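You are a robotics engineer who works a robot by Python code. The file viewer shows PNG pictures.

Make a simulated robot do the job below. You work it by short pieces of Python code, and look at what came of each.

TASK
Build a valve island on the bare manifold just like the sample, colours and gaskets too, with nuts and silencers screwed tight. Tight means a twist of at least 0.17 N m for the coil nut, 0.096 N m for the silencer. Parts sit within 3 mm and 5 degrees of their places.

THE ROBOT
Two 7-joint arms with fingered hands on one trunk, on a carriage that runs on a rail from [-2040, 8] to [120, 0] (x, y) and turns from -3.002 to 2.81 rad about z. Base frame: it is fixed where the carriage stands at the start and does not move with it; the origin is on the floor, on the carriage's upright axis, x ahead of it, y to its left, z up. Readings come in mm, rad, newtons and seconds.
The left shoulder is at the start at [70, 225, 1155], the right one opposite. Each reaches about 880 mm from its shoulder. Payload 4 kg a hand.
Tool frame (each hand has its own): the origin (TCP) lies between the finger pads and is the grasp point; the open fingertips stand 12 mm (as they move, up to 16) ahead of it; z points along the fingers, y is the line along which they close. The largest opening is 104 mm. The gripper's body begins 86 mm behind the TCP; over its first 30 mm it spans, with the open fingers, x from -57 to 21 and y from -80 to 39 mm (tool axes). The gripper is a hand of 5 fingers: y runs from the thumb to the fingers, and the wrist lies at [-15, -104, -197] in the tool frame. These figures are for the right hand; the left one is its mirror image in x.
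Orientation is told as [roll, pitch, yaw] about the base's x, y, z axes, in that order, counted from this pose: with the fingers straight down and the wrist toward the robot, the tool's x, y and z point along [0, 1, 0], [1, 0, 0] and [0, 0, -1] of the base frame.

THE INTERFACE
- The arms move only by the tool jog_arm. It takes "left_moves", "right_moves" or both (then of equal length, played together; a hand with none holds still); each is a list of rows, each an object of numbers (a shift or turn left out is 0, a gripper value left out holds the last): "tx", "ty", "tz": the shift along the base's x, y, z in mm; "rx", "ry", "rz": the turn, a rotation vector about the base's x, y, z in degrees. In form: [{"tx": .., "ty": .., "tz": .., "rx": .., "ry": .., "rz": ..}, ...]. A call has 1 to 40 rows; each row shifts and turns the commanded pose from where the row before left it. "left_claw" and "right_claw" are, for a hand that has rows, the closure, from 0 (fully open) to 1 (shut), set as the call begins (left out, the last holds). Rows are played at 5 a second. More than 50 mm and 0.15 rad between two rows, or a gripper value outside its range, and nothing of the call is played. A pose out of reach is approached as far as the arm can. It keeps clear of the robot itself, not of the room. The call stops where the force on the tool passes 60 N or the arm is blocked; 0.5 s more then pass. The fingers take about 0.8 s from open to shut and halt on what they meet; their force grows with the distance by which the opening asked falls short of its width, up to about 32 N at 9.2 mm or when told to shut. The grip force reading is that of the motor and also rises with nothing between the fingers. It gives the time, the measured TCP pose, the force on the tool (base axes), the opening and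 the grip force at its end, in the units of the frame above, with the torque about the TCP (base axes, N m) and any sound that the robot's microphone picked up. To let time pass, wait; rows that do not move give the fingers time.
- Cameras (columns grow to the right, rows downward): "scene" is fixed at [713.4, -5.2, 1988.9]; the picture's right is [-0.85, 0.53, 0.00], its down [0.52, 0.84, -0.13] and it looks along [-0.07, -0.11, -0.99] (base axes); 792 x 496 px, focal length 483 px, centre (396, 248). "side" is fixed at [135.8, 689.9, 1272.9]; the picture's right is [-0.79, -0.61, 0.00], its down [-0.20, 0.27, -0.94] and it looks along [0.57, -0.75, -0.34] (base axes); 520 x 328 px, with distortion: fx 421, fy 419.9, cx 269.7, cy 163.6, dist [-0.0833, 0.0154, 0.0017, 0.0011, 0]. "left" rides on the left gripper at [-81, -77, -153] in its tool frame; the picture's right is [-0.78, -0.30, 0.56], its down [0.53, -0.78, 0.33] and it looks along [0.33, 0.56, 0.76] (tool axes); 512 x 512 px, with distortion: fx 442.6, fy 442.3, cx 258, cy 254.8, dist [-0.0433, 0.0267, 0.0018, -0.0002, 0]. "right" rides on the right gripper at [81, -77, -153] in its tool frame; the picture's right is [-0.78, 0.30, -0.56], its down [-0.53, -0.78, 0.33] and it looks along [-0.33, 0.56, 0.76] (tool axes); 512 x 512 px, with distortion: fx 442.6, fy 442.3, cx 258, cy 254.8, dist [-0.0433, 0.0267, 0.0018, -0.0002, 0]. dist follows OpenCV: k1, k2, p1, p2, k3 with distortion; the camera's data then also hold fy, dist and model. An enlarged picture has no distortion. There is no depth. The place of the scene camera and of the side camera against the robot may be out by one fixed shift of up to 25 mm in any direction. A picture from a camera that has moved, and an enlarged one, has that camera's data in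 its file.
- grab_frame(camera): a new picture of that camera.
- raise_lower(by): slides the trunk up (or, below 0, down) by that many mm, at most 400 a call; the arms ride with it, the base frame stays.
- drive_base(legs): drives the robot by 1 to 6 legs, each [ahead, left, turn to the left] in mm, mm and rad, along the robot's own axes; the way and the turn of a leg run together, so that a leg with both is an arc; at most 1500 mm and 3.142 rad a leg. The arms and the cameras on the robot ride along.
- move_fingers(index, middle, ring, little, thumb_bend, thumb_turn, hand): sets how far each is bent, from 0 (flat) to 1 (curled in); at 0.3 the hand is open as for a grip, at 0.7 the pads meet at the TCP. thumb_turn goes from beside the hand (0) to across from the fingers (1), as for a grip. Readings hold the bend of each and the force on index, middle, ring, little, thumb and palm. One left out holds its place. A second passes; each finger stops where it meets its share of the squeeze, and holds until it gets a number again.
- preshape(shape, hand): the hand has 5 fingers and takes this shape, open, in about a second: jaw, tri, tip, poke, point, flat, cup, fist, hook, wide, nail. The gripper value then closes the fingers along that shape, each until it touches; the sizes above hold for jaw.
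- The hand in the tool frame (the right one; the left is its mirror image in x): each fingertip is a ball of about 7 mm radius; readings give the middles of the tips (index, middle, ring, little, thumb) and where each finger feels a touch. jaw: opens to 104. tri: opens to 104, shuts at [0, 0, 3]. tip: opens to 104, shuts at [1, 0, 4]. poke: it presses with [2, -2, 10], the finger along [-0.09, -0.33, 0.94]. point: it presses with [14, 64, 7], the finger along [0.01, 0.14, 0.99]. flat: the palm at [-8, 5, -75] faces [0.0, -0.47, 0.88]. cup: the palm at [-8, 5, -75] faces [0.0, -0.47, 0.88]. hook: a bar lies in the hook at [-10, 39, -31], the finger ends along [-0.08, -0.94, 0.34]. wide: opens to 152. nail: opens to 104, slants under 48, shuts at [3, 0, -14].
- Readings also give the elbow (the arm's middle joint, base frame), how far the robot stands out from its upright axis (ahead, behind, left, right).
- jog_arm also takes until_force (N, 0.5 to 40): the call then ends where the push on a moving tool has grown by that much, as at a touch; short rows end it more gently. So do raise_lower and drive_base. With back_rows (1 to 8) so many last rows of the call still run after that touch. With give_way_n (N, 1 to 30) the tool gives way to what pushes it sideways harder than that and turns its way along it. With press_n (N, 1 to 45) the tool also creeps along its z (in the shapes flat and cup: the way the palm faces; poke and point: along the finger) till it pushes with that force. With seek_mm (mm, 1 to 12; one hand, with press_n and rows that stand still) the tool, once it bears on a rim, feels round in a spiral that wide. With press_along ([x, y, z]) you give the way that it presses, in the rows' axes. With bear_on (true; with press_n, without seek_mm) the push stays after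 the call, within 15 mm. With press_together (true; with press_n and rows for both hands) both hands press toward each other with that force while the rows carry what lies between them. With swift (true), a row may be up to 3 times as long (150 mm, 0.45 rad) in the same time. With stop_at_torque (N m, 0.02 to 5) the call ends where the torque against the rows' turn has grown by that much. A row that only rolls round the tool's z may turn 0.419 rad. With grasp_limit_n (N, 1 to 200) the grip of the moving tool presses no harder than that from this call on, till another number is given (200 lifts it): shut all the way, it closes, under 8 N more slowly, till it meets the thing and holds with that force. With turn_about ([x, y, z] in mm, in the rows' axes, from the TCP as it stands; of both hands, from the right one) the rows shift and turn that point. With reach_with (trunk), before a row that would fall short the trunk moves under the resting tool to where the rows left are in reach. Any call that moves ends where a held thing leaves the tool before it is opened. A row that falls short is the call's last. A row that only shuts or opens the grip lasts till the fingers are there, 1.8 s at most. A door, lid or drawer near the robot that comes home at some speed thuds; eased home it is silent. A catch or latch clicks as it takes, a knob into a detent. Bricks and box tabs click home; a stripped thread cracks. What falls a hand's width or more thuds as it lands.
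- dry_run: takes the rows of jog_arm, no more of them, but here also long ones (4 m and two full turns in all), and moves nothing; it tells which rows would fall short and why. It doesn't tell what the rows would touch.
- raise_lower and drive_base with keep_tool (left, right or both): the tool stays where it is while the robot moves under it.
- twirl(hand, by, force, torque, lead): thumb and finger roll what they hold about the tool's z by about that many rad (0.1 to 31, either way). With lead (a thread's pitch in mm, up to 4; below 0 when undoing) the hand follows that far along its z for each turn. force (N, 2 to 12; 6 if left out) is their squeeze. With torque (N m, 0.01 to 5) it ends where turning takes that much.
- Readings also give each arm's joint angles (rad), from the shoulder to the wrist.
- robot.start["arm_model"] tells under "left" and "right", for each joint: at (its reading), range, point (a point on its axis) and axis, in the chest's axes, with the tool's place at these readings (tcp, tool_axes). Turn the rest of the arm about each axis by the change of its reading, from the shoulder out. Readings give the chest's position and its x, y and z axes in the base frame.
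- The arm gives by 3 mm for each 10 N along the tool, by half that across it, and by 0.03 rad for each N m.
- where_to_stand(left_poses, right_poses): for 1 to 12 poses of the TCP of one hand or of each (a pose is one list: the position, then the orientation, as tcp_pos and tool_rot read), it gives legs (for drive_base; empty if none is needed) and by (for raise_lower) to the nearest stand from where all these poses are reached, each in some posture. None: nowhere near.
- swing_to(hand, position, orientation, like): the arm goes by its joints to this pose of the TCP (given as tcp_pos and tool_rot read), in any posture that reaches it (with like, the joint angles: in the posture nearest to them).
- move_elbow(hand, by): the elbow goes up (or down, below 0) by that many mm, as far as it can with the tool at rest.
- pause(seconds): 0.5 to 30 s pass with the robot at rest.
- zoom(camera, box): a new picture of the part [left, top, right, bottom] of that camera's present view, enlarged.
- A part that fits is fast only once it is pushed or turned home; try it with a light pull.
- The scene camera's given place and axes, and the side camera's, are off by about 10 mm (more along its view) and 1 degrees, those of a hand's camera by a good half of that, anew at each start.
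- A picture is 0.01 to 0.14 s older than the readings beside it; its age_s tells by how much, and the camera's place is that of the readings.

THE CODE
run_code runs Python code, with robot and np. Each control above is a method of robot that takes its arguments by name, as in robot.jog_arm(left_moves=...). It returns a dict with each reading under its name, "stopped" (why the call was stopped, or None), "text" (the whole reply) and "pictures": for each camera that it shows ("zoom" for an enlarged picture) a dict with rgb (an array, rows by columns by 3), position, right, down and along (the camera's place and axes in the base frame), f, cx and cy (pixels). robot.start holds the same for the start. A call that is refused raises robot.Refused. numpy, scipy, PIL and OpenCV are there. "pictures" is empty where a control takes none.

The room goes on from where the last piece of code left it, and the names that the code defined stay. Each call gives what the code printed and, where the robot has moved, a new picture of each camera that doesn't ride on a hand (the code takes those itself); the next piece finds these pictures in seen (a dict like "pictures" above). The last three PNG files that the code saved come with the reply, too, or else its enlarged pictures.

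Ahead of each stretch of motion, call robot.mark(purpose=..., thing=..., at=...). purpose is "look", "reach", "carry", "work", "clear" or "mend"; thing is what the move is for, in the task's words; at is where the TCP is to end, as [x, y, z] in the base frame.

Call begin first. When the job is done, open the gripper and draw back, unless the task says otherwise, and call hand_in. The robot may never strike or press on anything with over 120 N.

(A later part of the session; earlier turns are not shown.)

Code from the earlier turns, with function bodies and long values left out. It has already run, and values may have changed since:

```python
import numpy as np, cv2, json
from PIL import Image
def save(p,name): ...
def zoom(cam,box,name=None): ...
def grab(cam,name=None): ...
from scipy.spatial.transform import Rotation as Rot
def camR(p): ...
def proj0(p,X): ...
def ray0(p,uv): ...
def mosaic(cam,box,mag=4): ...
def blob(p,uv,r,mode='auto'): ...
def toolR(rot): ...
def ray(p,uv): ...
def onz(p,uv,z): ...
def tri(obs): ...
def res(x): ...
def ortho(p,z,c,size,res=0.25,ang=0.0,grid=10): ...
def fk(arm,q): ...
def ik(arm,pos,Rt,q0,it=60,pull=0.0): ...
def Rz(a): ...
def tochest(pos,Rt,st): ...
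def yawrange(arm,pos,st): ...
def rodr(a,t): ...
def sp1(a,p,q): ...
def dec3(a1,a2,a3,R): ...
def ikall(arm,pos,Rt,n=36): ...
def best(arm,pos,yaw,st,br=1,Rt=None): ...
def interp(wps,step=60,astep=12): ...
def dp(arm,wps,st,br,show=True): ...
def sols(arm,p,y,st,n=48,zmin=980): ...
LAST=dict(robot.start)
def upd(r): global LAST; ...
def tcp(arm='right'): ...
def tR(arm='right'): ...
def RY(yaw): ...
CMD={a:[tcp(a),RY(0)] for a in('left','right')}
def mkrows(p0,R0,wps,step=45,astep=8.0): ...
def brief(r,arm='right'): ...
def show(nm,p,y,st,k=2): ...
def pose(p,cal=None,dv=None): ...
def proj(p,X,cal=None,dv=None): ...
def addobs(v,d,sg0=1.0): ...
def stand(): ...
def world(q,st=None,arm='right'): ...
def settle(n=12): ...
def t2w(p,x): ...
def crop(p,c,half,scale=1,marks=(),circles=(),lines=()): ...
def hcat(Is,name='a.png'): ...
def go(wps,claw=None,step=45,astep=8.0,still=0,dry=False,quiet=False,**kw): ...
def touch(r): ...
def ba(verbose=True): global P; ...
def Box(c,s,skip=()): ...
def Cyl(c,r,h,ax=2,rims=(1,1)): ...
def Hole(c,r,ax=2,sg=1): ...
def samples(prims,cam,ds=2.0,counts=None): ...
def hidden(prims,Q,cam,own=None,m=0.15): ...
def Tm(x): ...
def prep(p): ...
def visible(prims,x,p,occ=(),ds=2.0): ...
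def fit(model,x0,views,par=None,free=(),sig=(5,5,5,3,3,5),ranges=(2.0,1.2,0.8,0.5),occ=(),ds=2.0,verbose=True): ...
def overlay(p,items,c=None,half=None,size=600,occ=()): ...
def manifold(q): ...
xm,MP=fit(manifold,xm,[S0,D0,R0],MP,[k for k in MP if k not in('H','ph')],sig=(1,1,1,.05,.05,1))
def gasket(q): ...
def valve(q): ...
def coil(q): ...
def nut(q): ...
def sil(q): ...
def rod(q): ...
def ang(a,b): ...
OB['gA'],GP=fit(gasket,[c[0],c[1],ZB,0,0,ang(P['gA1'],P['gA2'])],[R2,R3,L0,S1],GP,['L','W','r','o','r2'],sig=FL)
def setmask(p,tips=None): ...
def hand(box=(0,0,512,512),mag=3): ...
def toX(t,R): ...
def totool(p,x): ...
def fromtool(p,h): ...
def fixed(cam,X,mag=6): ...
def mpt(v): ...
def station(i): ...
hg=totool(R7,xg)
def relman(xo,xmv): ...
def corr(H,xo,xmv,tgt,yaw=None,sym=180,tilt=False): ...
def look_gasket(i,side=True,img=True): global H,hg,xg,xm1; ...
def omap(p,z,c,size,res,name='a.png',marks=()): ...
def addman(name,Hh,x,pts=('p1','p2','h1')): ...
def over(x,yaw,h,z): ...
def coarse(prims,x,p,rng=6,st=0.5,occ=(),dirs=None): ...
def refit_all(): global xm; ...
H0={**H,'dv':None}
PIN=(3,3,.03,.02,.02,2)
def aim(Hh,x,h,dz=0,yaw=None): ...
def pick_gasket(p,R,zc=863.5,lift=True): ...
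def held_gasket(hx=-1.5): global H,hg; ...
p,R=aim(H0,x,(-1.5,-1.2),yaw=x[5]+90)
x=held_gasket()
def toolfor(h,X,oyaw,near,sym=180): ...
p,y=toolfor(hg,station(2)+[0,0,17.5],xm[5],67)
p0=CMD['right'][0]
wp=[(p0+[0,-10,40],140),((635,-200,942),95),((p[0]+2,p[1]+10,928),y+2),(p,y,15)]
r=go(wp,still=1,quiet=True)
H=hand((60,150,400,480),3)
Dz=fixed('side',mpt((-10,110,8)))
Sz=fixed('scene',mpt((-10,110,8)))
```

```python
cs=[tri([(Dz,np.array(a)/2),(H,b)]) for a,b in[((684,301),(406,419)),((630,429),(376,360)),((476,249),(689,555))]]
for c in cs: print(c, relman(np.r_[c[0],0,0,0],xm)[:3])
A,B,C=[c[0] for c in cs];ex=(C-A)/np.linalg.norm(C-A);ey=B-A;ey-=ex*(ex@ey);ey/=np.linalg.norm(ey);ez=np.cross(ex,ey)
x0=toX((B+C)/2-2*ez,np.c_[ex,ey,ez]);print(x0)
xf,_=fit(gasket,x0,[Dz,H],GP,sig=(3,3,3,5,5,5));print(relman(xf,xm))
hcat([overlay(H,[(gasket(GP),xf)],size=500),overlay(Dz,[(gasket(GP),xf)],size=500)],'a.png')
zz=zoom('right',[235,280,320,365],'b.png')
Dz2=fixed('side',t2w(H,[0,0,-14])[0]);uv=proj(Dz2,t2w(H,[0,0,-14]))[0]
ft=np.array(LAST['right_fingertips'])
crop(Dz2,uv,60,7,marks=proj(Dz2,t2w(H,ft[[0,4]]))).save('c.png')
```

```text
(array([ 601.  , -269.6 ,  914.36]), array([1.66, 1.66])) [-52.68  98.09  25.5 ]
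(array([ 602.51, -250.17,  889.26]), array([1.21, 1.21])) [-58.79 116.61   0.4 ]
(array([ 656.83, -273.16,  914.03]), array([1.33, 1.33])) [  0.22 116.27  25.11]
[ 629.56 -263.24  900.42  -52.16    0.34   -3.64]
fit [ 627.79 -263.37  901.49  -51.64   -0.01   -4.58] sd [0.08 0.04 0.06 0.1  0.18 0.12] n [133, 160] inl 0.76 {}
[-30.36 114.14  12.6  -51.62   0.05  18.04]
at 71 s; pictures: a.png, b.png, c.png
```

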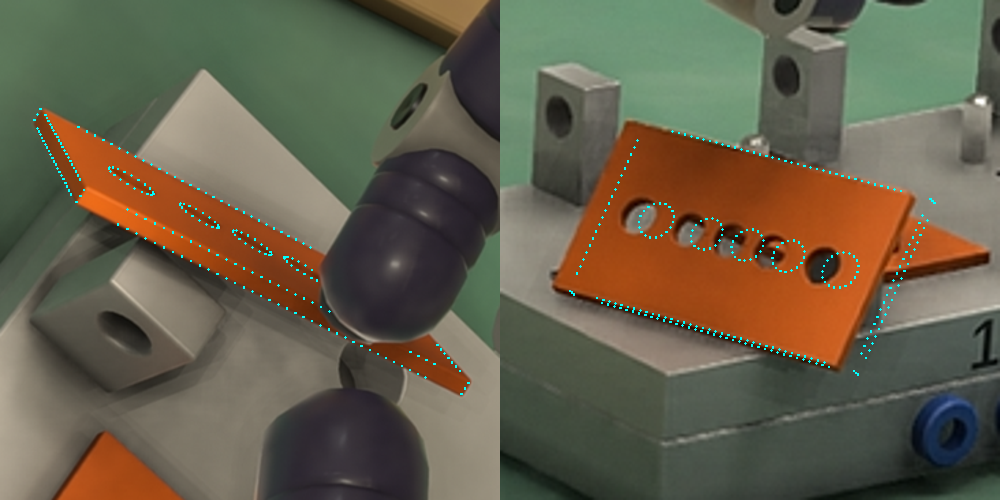

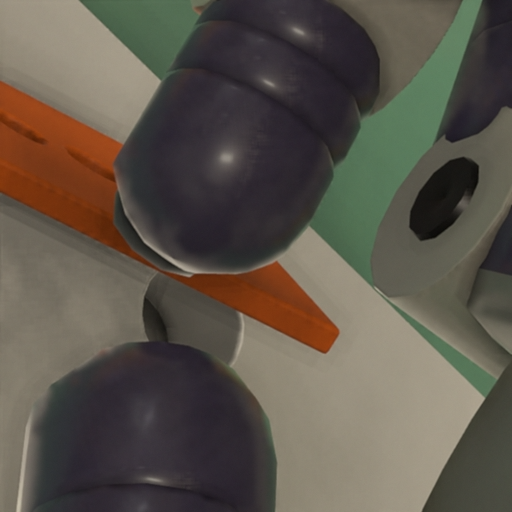

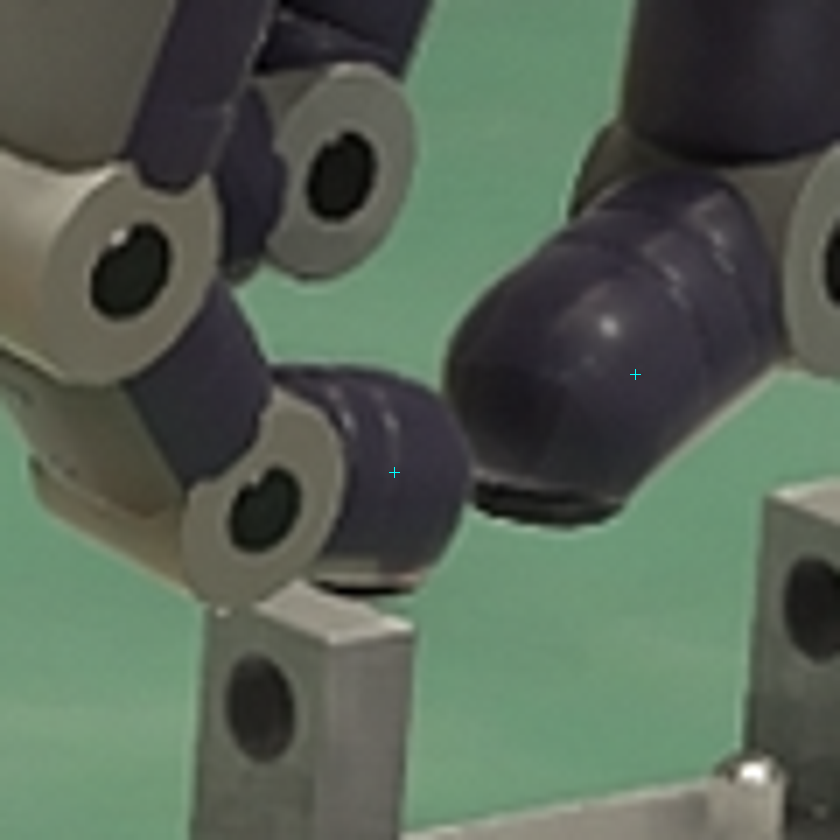

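```python
xs,_=fit(manifold,xm,[Dz,Sz],MP,sig=(3,3,.1,.1,.1,.3),occ=[(gasket(GP),xf)]);print(xs-xm)
xh,_=fit(manifold,coarse(manifold(MP),xm,H,4),[H],MP,sig=(3,3,1,.1,.1,.3),occ=[(gasket(GP),xf)]);print(xh-xm,H['tp'],tcp())
x0=xf.copy();x0[0]+=2.7
xf,_=fit(gasket,x0,[Dz,Sz],GP,sig=(3,3,3,5,5,5));print(relman(xf,xm))
t,Rg=Tm(xf);cg=t+Rg@[0,0,1]
def rollR(yaw,roll):
    """z down at yaw, then leaned about the tool's y; roll>0 leans the wrist toward the tool's +x"""
    return RY(yaw)@Rot.from_euler('y',-roll,degrees=True).as_matrix()
Rp=rollR(xf[5],38);print(Rp,cg)
st=stand()
def show2(nm,p,Rt,k=2):
    s=[o for o in sols('right',p,Rt,st,n=36) if o[1][5]<0 and o[1][2]<0.9 and o[1][0]>-0.5]
    for o in sorted(s,key=lambda o:-o[0])[:k]: print(nm,'%.2f'%o[0],o[1],(Rz(st[1])@o[2]+[st[0],0,st[2]]).round())
show2('pick',cg,Rp);show2('place',station(2)+[0,0,12],rollR(-22.6,-14))
pa=cg-Rp@[0,0,33]
wp=[((632,-270,955),rollR(45,8)),(pa+[0,0,15],rollR(10,30)),(pa,Rp)]
go(wp+[(cg,Rp),(cg+[0,0,35],Rp),(station(2)+[0,0,45],rollR(-22.6,-14)),(station(2)+[0,0,10],rollR(-22.6,-14))],dry=True)
hcat([overlay(Sz,[(gasket(GP),xf)],size=400),overlay(Dz,[(gasket(GP),xf)],size=400)],'a.png')
```

```text
fit [ 612.15 -380.51  888.98    0.02   -0.12  -22.5 ] sd [0.05 0.06 0.05 0.03 0.05 0.04] n [698, 309] inl 0.91 {}
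[ 0.21 -0.09  0.06  0.02 -0.06  0.11]
fit [ 609.25 -381.81  888.32    0.2     0.01  -22.67] sd [0.13 0.08 0.41 0.11 0.11 0.04] n [248] inl 0.85 {}
[-2.69 -1.39 -0.61  0.2   0.07 -0.05] [ 624.99 -285.77  932.05] [ 628.2 -284.7  931.7]
fit [ 630.47 -261.91  902.14  -51.78    0.04   -4.5 ] sd [0.06 0.07 0.07 0.41 0.21 0.2 ] n [202, 150] inl 0.88 {}
[-28.44 116.52  13.25 -51.76   0.1   18.11]
[[ 0.06  1.   -0.05]
 [ 0.79 -0.08 -0.61]
 [-0.62  0.   -0.79]] [ 630.54 -261.13  902.76]
pick 0.28 [ 1.75  1.2  -2.09  2.16  0.67 -1.73  1.24] [ 441. -431. 1174.]
pick 0.19 [ 1.33  1.24 -1.6   2.16  0.57 -1.82  1.11] [ 429. -440. 1128.]
place 0.40 [ 0.03  2.15 -0.8   2.12  0.49 -0.37  2.21] [ 313. -458. 1335.]
place 0.40 [ 0.25  2.05 -0.89  2.12  0.71 -0.46  1.89] [ 289. -484. 1302.]
24 every row is in reach
at 71 s; pictures: scene, side, a.png
```

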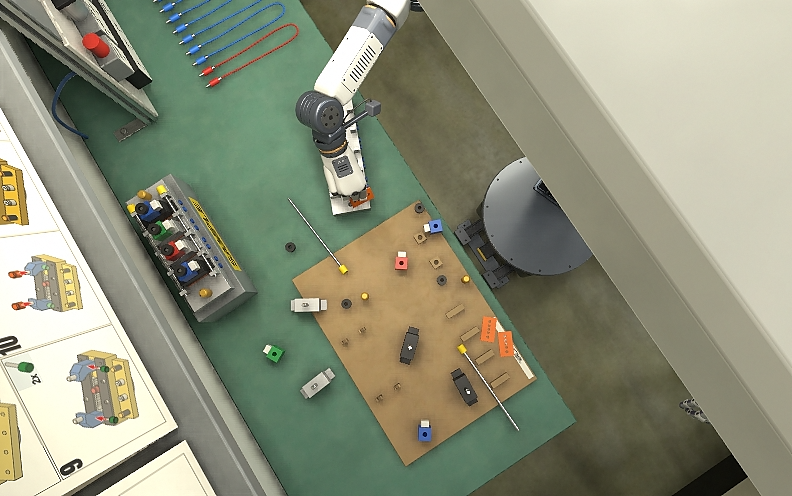

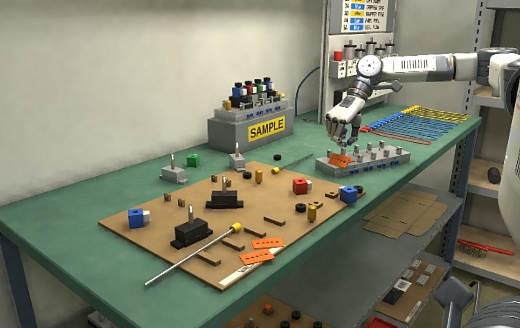

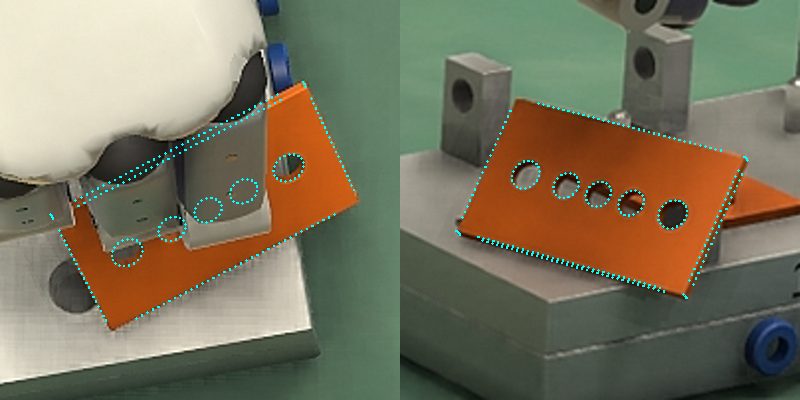

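```python
robot.mark(purpose='mend',thing='gasket',at=[float(a) for a in cg])
pa=cg-Rp@[0,0,38]
wp=[((632,-270,955),rollR(45,8)),(pa+[0,0,12],rollR(10,30)),(pa,Rp)]
r=go(wp,claw=0.2,quiet=True);brief(r)
r=upd(robot.preshape(shape='tip',hand='right'));brief(r);touch(r)
H=hand((60,150,400,512),3)
x=coarse(gasket(GP),xf,H,4);x,_=fit(gasket,x,[H],GP,sig=(3,3,3,1,1,1))
xh,_=fit(manifold,coarse(manifold(MP),xm,H,4),[H],MP,sig=(3,3,3,.1,.1,.3),occ=[(gasket(GP),x)]);print(xh-xm,x-xf,totool(H,x)[0],H['tp'],CMD['right'][0])
overlay(H,[(gasket(GP),x),(manifold(MP),xh)],c=(500,550),half=500,size=900).save('a.png')
```

```text
t 74.8 stop: None | pos [631.9, -237.9, 934.2] rot [-38.16, 0.06, -4.13] F [-1.4, -0.5, 0.7] T [-0.01, 0.0, 0.02] w 83.0 g 0.1 ff [0.0, 0.0, 0.0, 0.0, 0.1, 0.0] q [1.32, 1.18, -1.48, 2.16, 0.61, -1.92, 1.05]
t 75.7 stop: None | pos [631.8, -238.1, 934.0] rot [-38.1, 0.11, -4.07] F [0.1, 0.2, 0.2] T [-0.01, 0.02, 0.0] w 101.0 g 0.1 ff [0.0, 0.1, 0.1, 0.0, 0.0, 0.1] q [1.32, 1.18, -1.48, 2.16, 0.61, -1.92, 1.05]
   tips [-0.2, 55.8, 2.5] [-9.2, -3.9, -46.6] [-0.9, -60.0, 1.7] touch None
fit [ 631.88 -263.18  900.24  -50.98   -0.39   -5.66] sd [0.12 0.36 0.2  0.57 0.2  0.27] n [202] inl 0.81 {}
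fit [ 613.5  -381.07  887.8     0.04   -0.09  -22.52] sd [0.05 0.13 0.07 0.02 0.05 0.03] n [505] inl 0.86 {}
[ 1.56 -0.65 -1.13  0.05 -0.03  0.1 ] [ 1.41 -1.27 -1.9   0.8  -0.43 -1.16] [ 0.68  0.71 41.65] [ 632.94 -238.07  933.46] [ 632.37 -237.81  932.7 ]
at 76 s; pictures: scene, side, a.png
```

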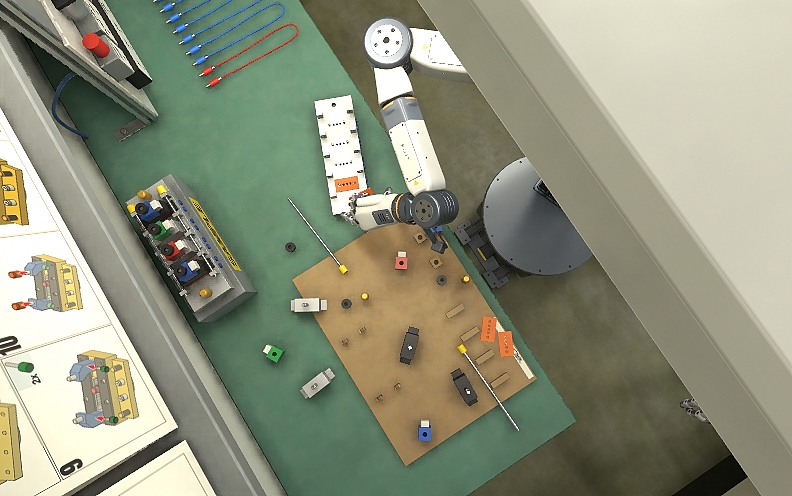

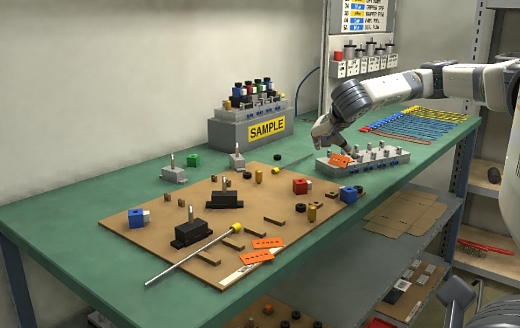

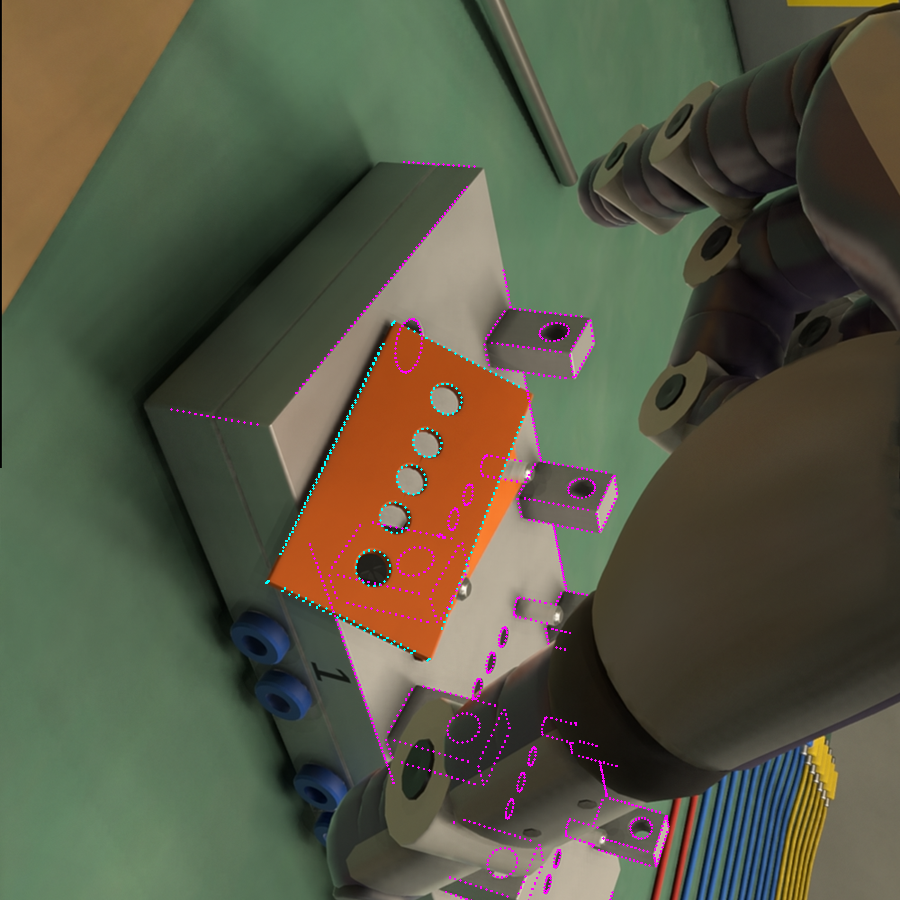

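```python
p0,R=CMD['right']
r=go([(p0+R@[0.5,1.0,32],None)],claw=0.36,step=9,still=1,quiet=True);brief(r);touch(r)
H=hand((60,150,400,512),3)
x=coarse(gasket(GP),xf,H,4);x,_=fit(gasket,x,[H],GP,sig=(3,3,3,1,1,1))
xh,_=fit(manifold,coarse(manifold(MP),xm,H,4),[H],MP,sig=(3,3,3,.1,.1,.3),occ=[(gasket(GP),x)]);print(xh-xm,x-xf,totool(H,x)[0],totool(H,xf+np.r_[(xh-xm)[:3],0,0,0])[0])
Dz=fixed('side',cg)
hcat([crop(H,(480,560),300,1),crop(Dz,(260,163),130,600/260)])
```

```text
t 77.2 stop: None | pos [631.6, -257.9, 908.5] rot [-38.1, 0.11, -4.07] F [-0.2, -0.2, 0.4] T [-0.01, 0.01, 0.01] w 59.4 g 0.1 ff [0.0, 0.0, 0.0, 0.0, 0.0, 0.0] q [1.26, 1.24, -1.51, 2.16, 0.56, -1.84, 1.07]
   tips [1.4, 33.3, 3.7] [-9.5, -3.9, -49.4] [-0.7, -37.7, 2.1] touch None
fit [ 629.14 -262.05  900.72  -49.64   -0.03   -7.26] sd [0.17 0.45 0.2  0.59 0.16 0.26] n [183] inl 0.65 {}
fit [ 612.27 -380.62  888.19    0.06   -0.05  -22.52] sd [0.04 0.11 0.05 0.02 0.05 0.03] n [343] inl 0.82 {}
[ 0.34 -0.2  -0.74  0.07  0.01  0.09] [-1.34 -0.13 -1.42  2.15 -0.07 -2.76] [ 1.43 -1.85  8.67] [ 1.05 -0.18  8.1 ]
at 77 s; pictures: scene, side, a.png
```

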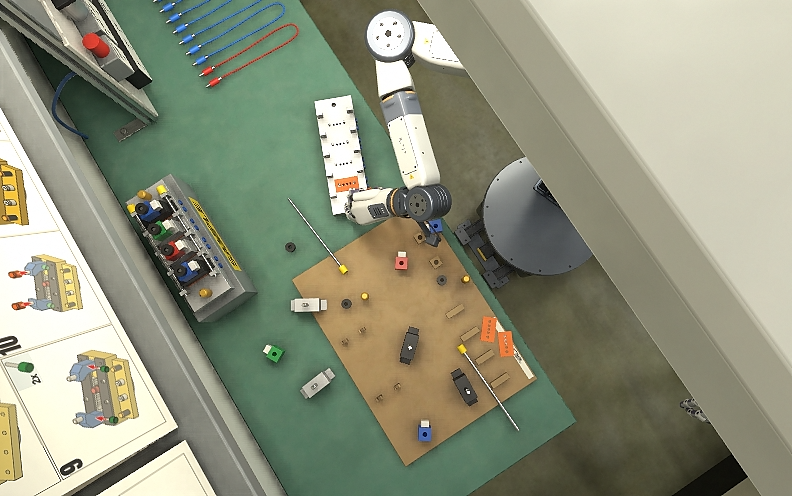

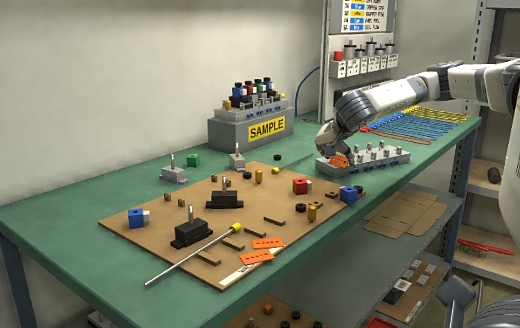

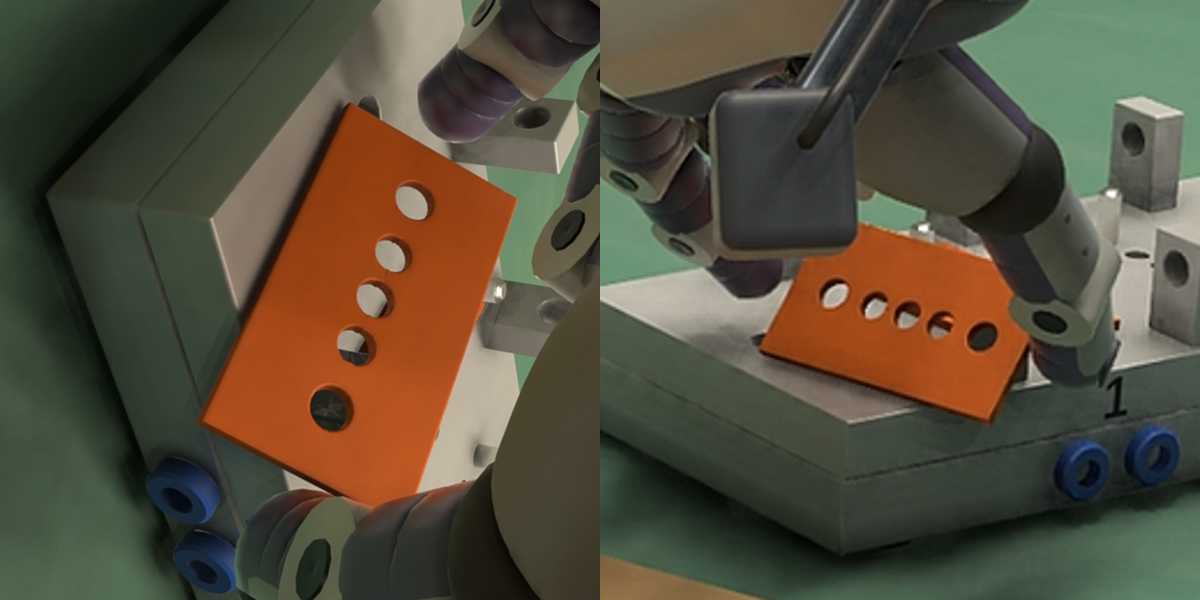

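```python
def locate(Hh,occ=(),rng=4,verbose=True):
    """correct the hand view's pose by fitting the manifold"""
    Hh.pop('dv',None)
    xh,_=fit(manifold,coarse(manifold(MP),xm,Hh,rng,occ=occ),[Hh],MP,sig=(3,3,3,.1,.1,.3),occ=occ,verbose=False)
    t0,Ra=Tm(xm);t1,Rb=Tm(xh);Rd=Ra@Rb.T;o=Hh['tp']
    Hh['dv']=np.r_[t0+Rd@(o-t1)-o,Rot.from_matrix(Rd).as_rotvec()]
    if verbose: print('view shift',Hh['dv'][:3],np.degrees(Hh['dv'][3:]),'true tcp',o+Hh['dv'][:3],'cmd',CMD['right'][0])
def tpose(p):
    d=p.get('dv')
    if d is None: return p['tp'],p['tR']
    return p['tp']+d[:3],Rot.from_rotvec(d[3:]).as_matrix()@p['tR']
def totool(p,x):
    t,R=Tm(x);a,B=tpose(p);return B.T@(t-a),B.T@R
def fromtool(p,h):
    a,B=tpose(p);return toX(a+B@h[0],B@h[1])
locate(H,[(gasket(GP),xf)])
x,_=fit(gasket,x,[H,Dz],GP,sig=(3,3,3,5,5,5),ranges=(3,2,1.2,.8,.5));print(x-xf,totool(H,x)[0],totool(H,x)[1])
hcat([overlay(H,[(gasket(GP),x)],size=500),overlay(Dz,[(gasket(GP),x)],size=500)],'a.png')
```

```text
view shift [-0.13  0.21  0.61] [-0.05  0.04 -0.1 ] true tcp [ 631.17 -257.77  909.04] cmd [ 631.85 -257.13  907.18]
fit [ 628.81 -261.34  901.56  -49.19    0.17   -7.59] sd [0.09 0.22 0.1  0.34 0.11 0.15] n [183, 190] inl 0.78 {}
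[-1.67  0.58 -0.58  2.59  0.13 -3.09] [ 1.67 -2.08  8.19] [[-0.05  0.98  0.19]
 [ 1.    0.04  0.05]
 [ 0.04  0.19 -0.98]]
at 77 s; pictures: a.png
```

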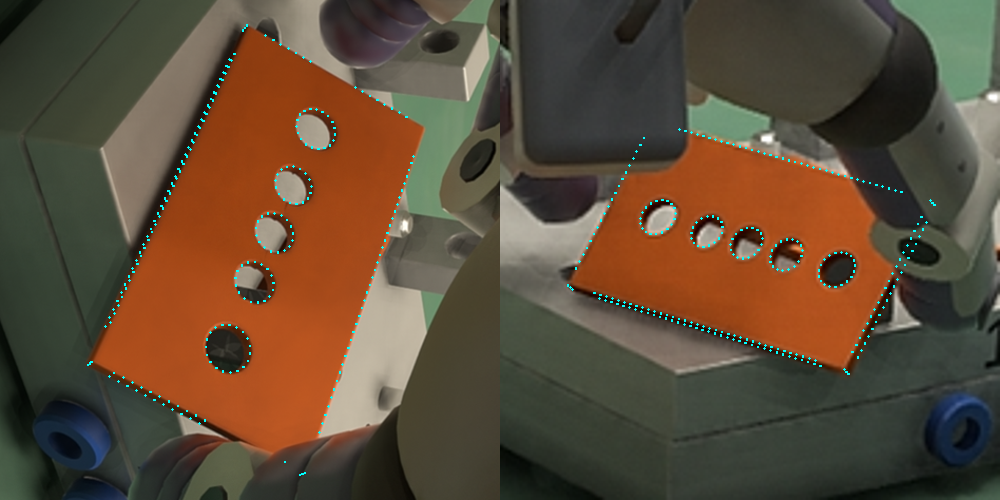

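```python
p0,R=CMD['right']
r=go([(p0+R@[1.6,0,4.4],None)],still=1,quiet=True);brief(r)
r=go([],claw=1.0,grasp_limit_n=6,still=3,quiet=True);brief(r);touch(r)
H=hand((60,150,400,512),3);Dz=fixed('side',cg);locate(H,[(gasket(GP),x)])
x,_=fit(gasket,x,[H,Dz],GP,sig=(3,3,3,5,5,5),ranges=(3,2,1.2,.8,.5));hg=totool(H,x);print(*hg)
hcat([overlay(H,[(gasket(GP),x)],size=500),overlay(Dz,[(gasket(GP),x)],size=500)],'a.png')
```

```text
t 78.0 stop: None | pos [630.6, -260.6, 905.4] rot [-38.16, 0.11, -4.18] F [-0.2, -0.6, 0.6] T [0.04, 0.0, 0.01] w 69.1 g 0.0 ff [0.0, 0.0, 0.0, 0.0, 0.0, 0.1] q [1.25, 1.24, -1.51, 2.15, 0.55, -1.83, 1.07]
t 80.3 stop: stopped in row 3 (right hand): the held thing left the tool; the commanded pose is now the measured one | pos [632.9, -259.2, 903.2] rot [-38.1, -0.06, -4.13] F [-0.2, 0.0, 0.4] T [-0.02, -0.01, -0.02] w 24.4 g 0.0 ff [0.0, 0.1, 0.0, 0.0, 0.0, 0.0] q [1.25, 1.24, -1.51, 2.15, 0.55, -1.83, 1.07]
   tips [-0.4, 16.4, 4.5] [-8.6, -4.8, -47.3] [-0.1, -20.9, 3.2] touch None
view shift [0.   1.43 0.92] [-0.    0.16  0.03] true tcp [ 630.21 -258.89  904.04] cmd [ 632.9 -259.2  903.2]
fit [ 631.56 -264.17  901.76  -40.53   -2.89   -6.03] sd [0.21 0.55 0.23 0.65 0.35 0.69] n [46, 110] inl 0.65 {}
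[-2.67  1.73  4.97] [[-0.06  1.    0.04]
 [ 1.    0.06 -0.02]
 [-0.02  0.04 -1.  ]]
at 82 s; pictures: scene, side, a.png
```

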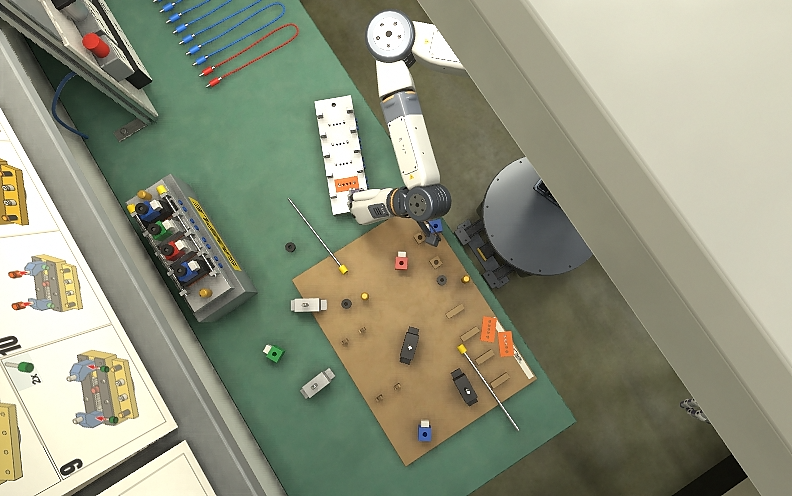

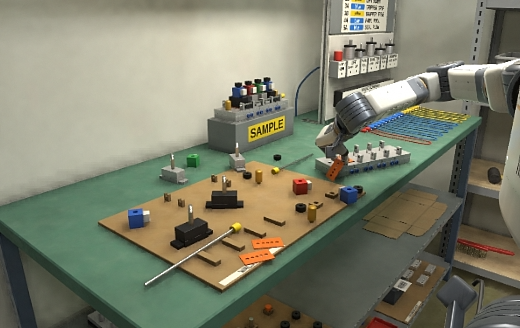

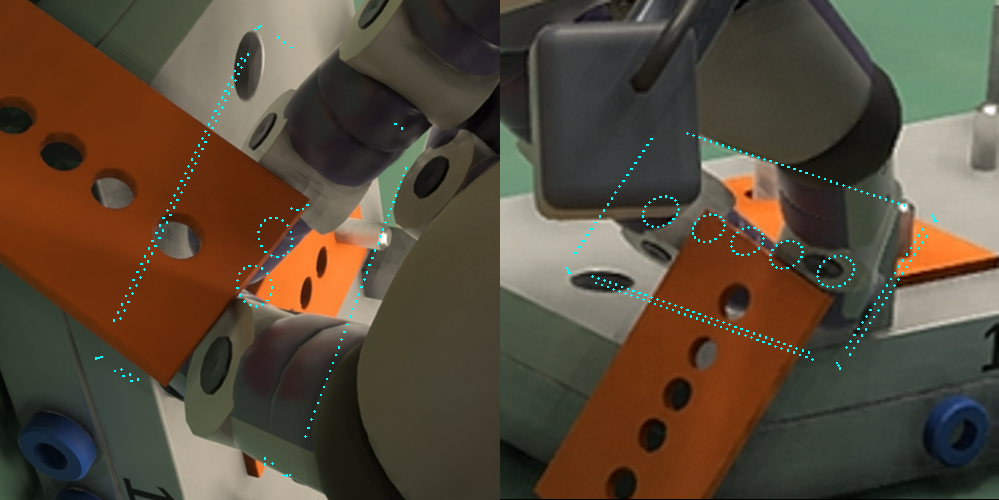

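```python
H=hand((0,100,400,512),3);save(H,'a.png')
c=np.array([605,-235,880.])
Dz=fixed('side',c);Sz=fixed('scene',c)
Image.fromarray(Dz['rgb']).resize((1040,656),Image.BICUBIC).save('b.png');save(Sz,'c.png')
```

```text
at 82 s; pictures: a.png, b.png, c.png
```

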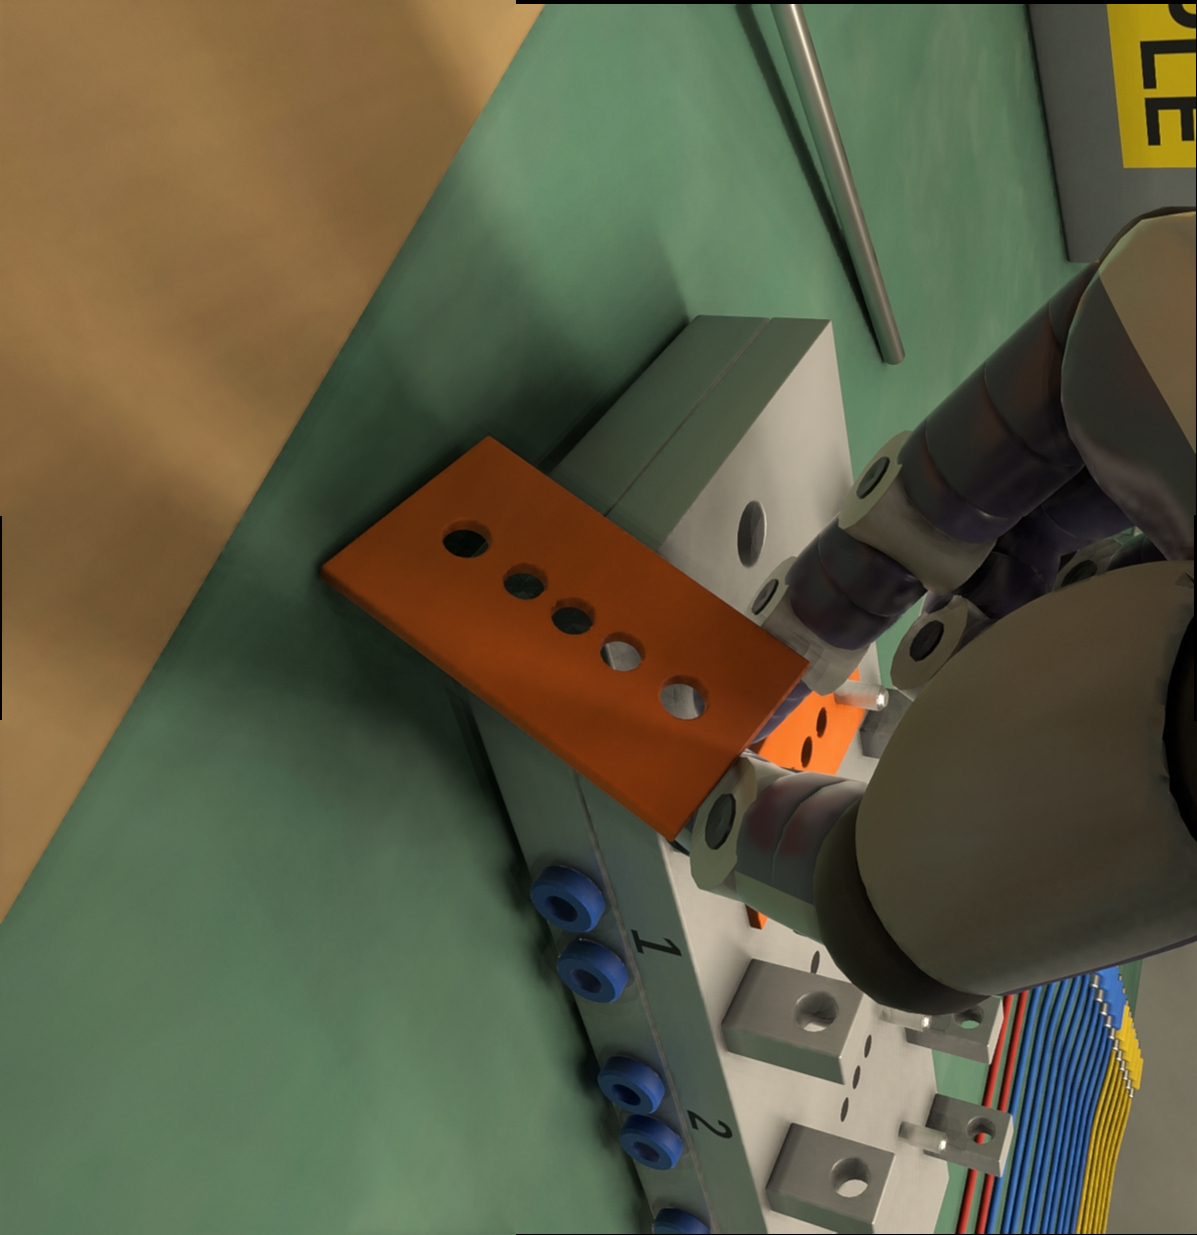

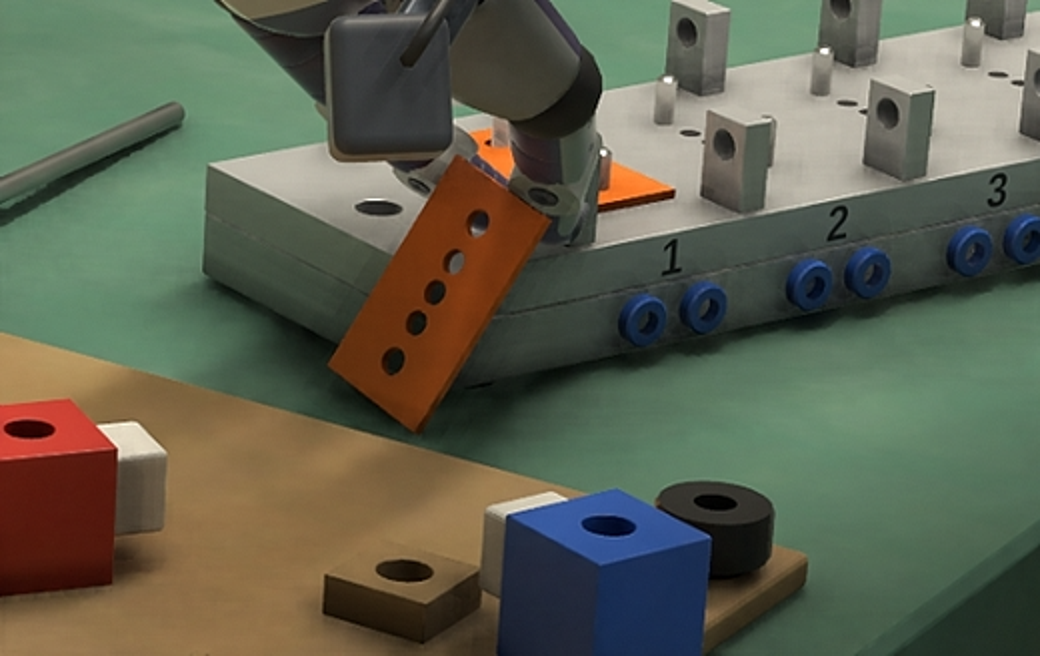

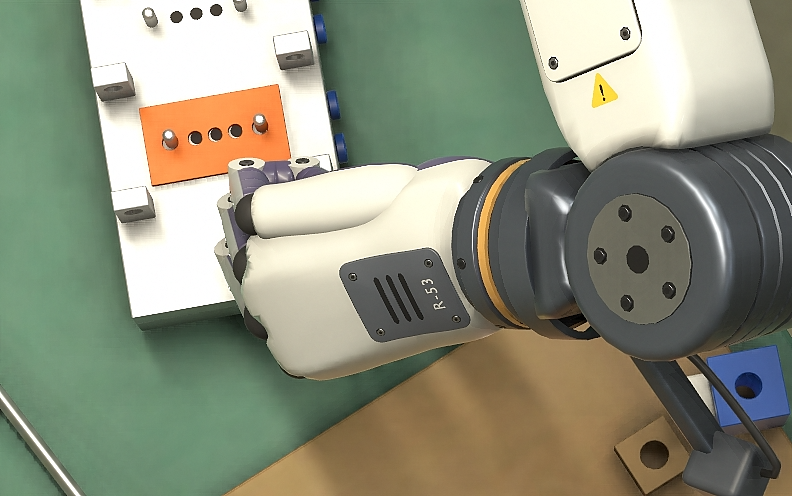

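```python
locate(H)
cs=[tri([(Dz,np.array(a)/2),(H,b)]) for a,b in[((329,365),(489,436)),((418,432),(322,570)),((551,218),(673,840)),((458,155),(808,662))]]
for c in cs: print(c)
A,B,C,D=[c[0] for c in cs];ex=(C+D-A-B);ex/=np.linalg.norm(ex);ey=A+D-B-C;ey-=ex*(ex@ey);ey/=np.linalg.norm(ey);ez=np.cross(ex,ey);print(ex,ey,ez)
x0=toX((A+B+C+D)/4-2*ez,np.c_[ex,ey,ez])
xf,_=fit(gasket,x0,[Dz,H],GP,sig=(3,3,3,5,5,5));t,Rg=Tm(xf);print(t,Rg,'corner',mpt((-45,142,0)),'post',mpt((-36,100,22)))
for s in((-28,-15.7),(-28,15.7),(28,15.7),(28,-15.7)): print((t+Rg@[*s,1]).round(1))
print(t2w(H,np.array(LAST['right_fingertips'])[[0,4]]))
hcat([overlay(H,[(gasket(GP),xf)],size=400),overlay(Dz,[(gasket(GP),xf)],size=400)],'a.png')
```

```text
view shift [-0.05  1.4   0.87] [-0.03  0.1   0.05] true tcp [ 630.16 -258.92  903.99] cmd [ 632.9 -259.2  903.2]
(array([ 647.21, -223.31,  865.44]), array([0.29, 0.29]))
(array([ 617.82, -212.64,  859.91]), array([0.34, 0.34]))
(array([ 600.68, -235.65,  907.65]), array([0.06, 0.06]))
(array([ 632.82, -251.03,  911.2 ]), array([0.1, 0.1]))
[-0.28 -0.46  0.84] [ 0.92 -0.37  0.11] [0.26 0.81 0.53]
fit [ 623.31 -229.07  886.64   21.19  -60.25 -128.97] sd [0.07 0.15 0.09 0.36 0.17 0.4 ] n [199, 176] inl 0.89 {}
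[ 623.31 -229.07  886.64] [[-0.31  0.92  0.23]
 [-0.39 -0.34  0.86]
 [ 0.87  0.18  0.46]] corner [ 625.   -232.03  888.87] post [ 617.14 -274.26  910.88]
[ 617.8 -212.   860. ]
[ 646.8 -222.8  865.6]
[ 629.3 -244.4  914.2]
[ 600.3 -233.6  908.6]
[[ 646.28 -263.19  900.64]
 [ 609.16 -259.45  901.59]]
at 82 s; pictures: a.png
```

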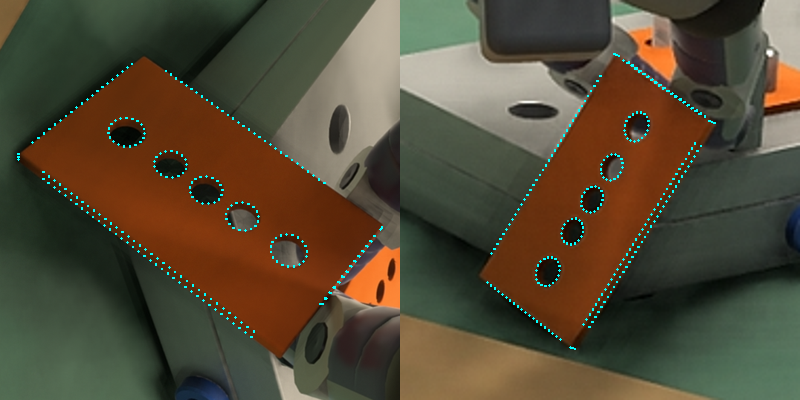

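```python
CMD['right']=[np.array([631.5,-259.2,903.2]),Rp]
p0=CMD['right'][0]
robot.mark(purpose='mend',thing='gasket',at=[625,-258,945])
r=go([(p0+[0,0,9],None,4.5),(p0+[0,0,22],None,13),((625,-255,945),rollR(5,24))],claw=0.66,still=1,quiet=True);brief(r)
c=np.array([605,-235,880.])
Dz=fixed('side',c);Sz=fixed('scene',c);H=hand((0,100,400,512),2)
hcat([Image.fromarray(Dz['rgb']).resize((780,492),Image.BICUBIC),Image.fromarray(H['rgb'])],'b.png')
```

```text
t 83.8 stop: None | pos [625.5, -254.5, 945.8] rot [-24.18, -0.17, 5.16] F [0.3, 0.2, 1.1] T [-0.01, 0.0, -0.02] w 36.6 g 0.0 ff [0.1, 0.0, 0.0, 0.1, 0.0, 0.0] q [1.3, 1.46, -1.39, 2.27, 0.74, -1.54, 0.96]
at 84 s; pictures: scene, side, b.png
```

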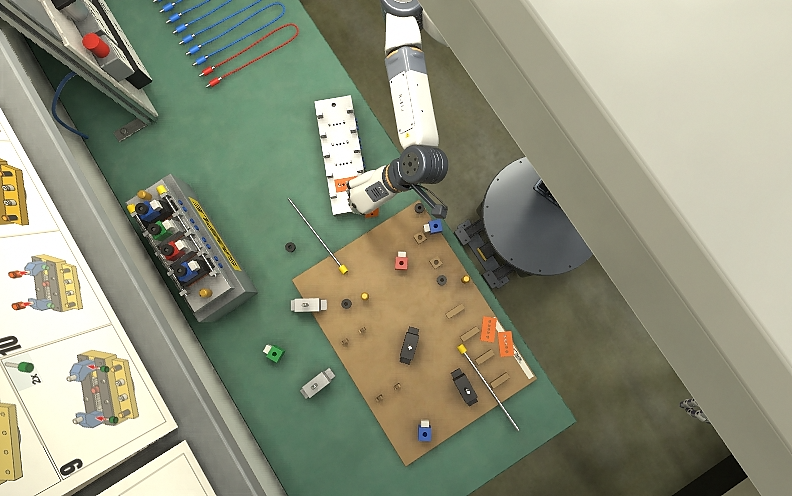

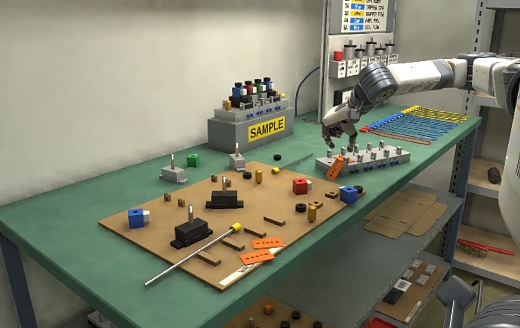

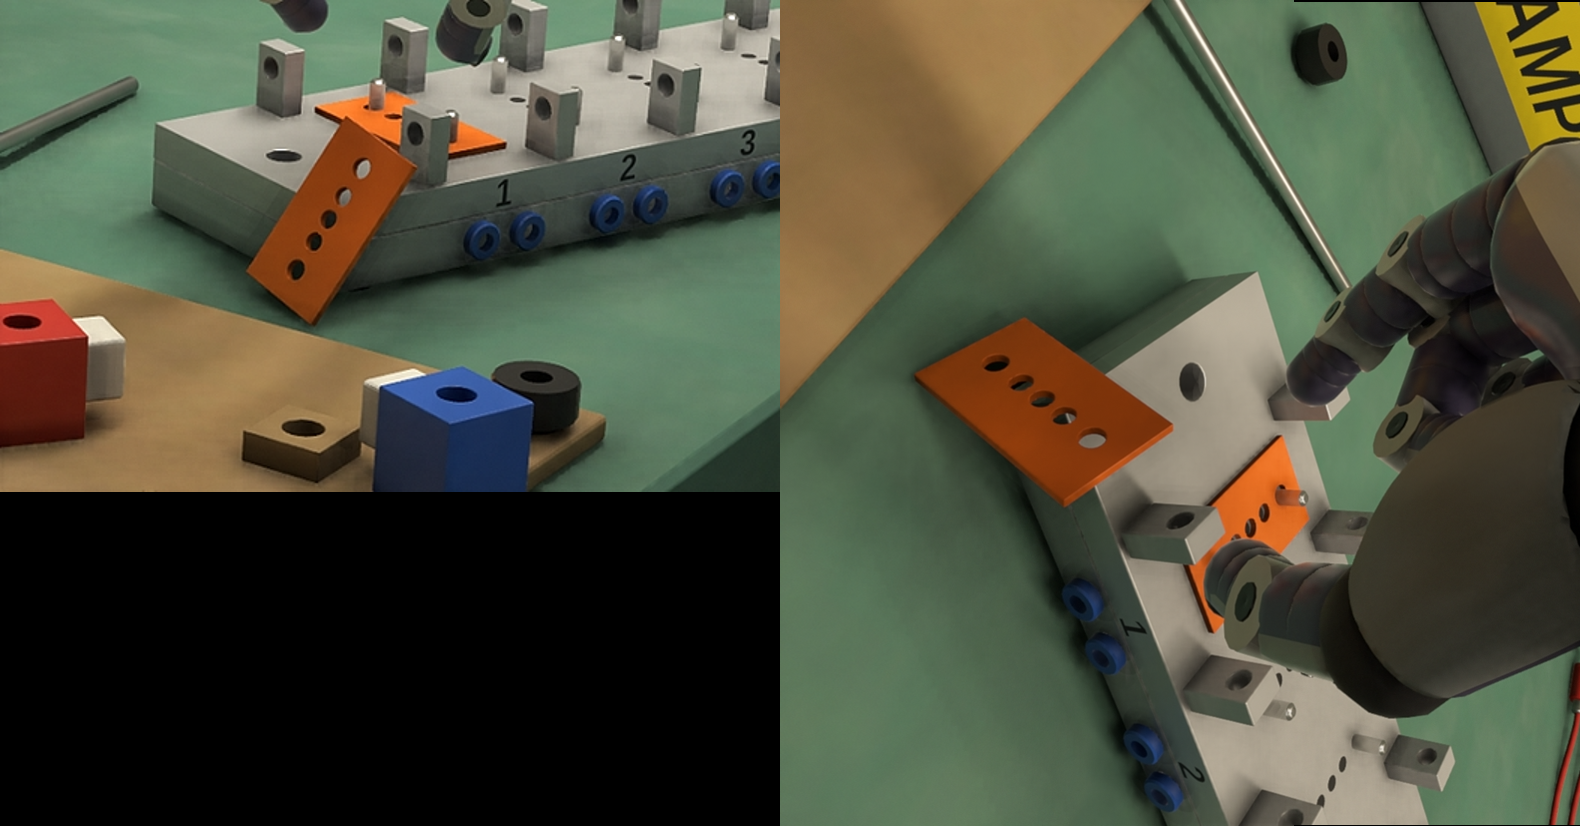

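```python
locate(H)
xf2,_=fit(gasket,xf,[Dz,H],GP,sig=(3,3,3,5,5,5));print(xf2-xf);xf=xf2
t,Rg=Tm(xf);ex,ey,n=Rg.T
def gripR(al):
    a=np.radians(al);z=-n*np.cos(a)-ex*np.sin(a);y=-ey;return np.c_[np.cross(y,z),y,z]
AL=30;Rp=gripR(AL);print(Rp)
pin=t+n*1+ex*9; pg=pin-Rp@np.array([0,-1.5,3.7]);print(pin,pg)
hg=(Rp.T@(t-pg),Rp.T@Rg)
def toolfull(h,X,Ro):
    R=Ro@h[1].T;return np.array(X)-R@h[0],R
Ro=Rz(np.radians(xm[5]+180))
pp,Rpl=toolfull(hg,station(2)+[0,0,7],Ro);print(pp,Rpl)
show2('pick',pg,Rp);show2('place',pp,Rpl)
pa=pg-Rp@[0,0,36]
wp=[((630,-235,962),rollR(70,0)),(pa+[0,0,18],rollR(135,-20)),(pa,Rp)]
go(wp+[(pg,Rp),(pg+[0,0,70],Rp),(pp+[0,0,50],Rpl),(pp,Rpl)],dry=True)
```

```text
view shift [0.52 1.43 0.43] [ 0.03 -0.03  0.05] true tcp [ 624.57 -253.9   945.68] cmd [ 625. -255.  945.]
fit [ 622.53 -229.25  886.87   23.84  -59.26 -131.32] sd [0.07 0.09 0.1  0.35 0.12 0.33] n [202, 201] inl 0.91 {}
[-0.78 -0.18  0.23  2.65  0.99 -2.35]
[[-0.4  -0.92 -0.02]
 [-0.76  0.34 -0.55]
 [ 0.51 -0.21 -0.83]]
[ 619.71 -231.84  895.07] [ 618.4  -229.29  897.85]
[ 612.11 -351.79  900.13] [[-0.8   0.38  0.46]
 [ 0.33  0.92 -0.19]
 [-0.5   0.   -0.87]]
pick 0.23 [ 1.79  0.87 -2.19  1.41  2.05 -1.77 -1.77] [ 503. -343. 1199.]
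pick 0.15 [ 1.92  0.8  -2.41  1.41  2.17 -1.67 -1.83] [ 507. -325. 1229.]
place 0.46 [ 0.78  1.98 -1.31  2.05  2.1  -0.23 -1.33] [ 239. -514. 1248.]
place 0.46 [ 1.14  1.96 -1.55  2.05  1.83 -0.37 -1.13] [ 220. -524. 1206.]
40 every row is in reach
at 84 s; pictures: scene, side
```

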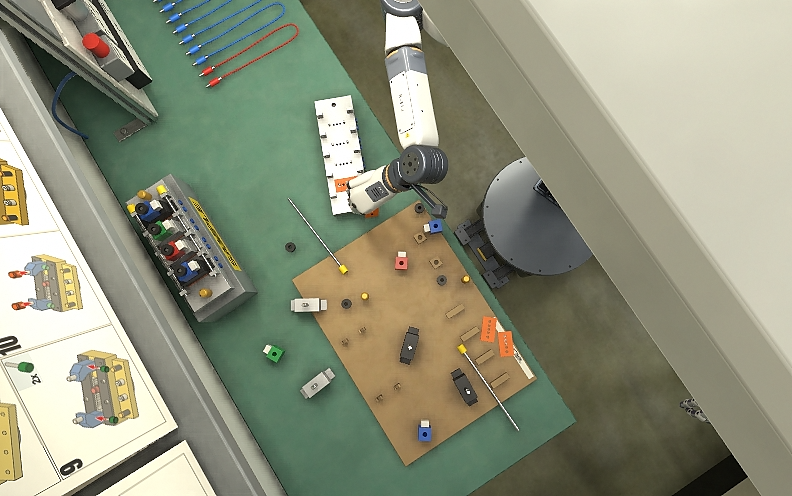

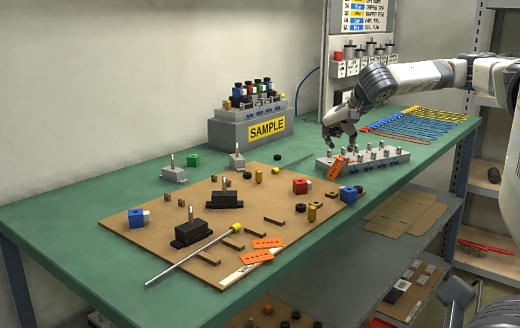

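```python
robot.mark(purpose='mend',thing='gasket',at=[float(a) for a in pg])
r=go(wp,astep=8.5,still=1,quiet=True);brief(r);touch(r)
c=np.array([605,-235,880.])
Dz=fixed('side',c);H=hand((0,100,400,512),3);locate(H)
hcat([Image.fromarray(Dz['rgb']).resize((780,492),Image.BICUBIC),Image.fromarray(H['rgb']).resize((800,824))],'b.png')
```

```text
t 88.7 stop: None | pos [618.5, -210.0, 928.7] rot [31.28, 11.86, 159.51] F [0.1, 0.5, -0.4] T [-0.02, 0.02, -0.02] w 36.6 g 0.1 ff [0.0, 0.1, 0.0, 0.0, 0.1, 0.1] q [1.63, 0.91, -1.81, 1.42, 1.94, -1.97, -1.66]
   tips [0.5, 25.2, 4.0] [-9.4, -3.7, -46.9] [0.6, -25.8, 2.9] touch None
view shift [-1.   3.5  0. ] [0. 0. 0.] true tcp [ 616.39 -206.19  928.53] cmd [ 619.05 -209.47  927.9 ]
at 89 s; pictures: scene, side, b.png
```

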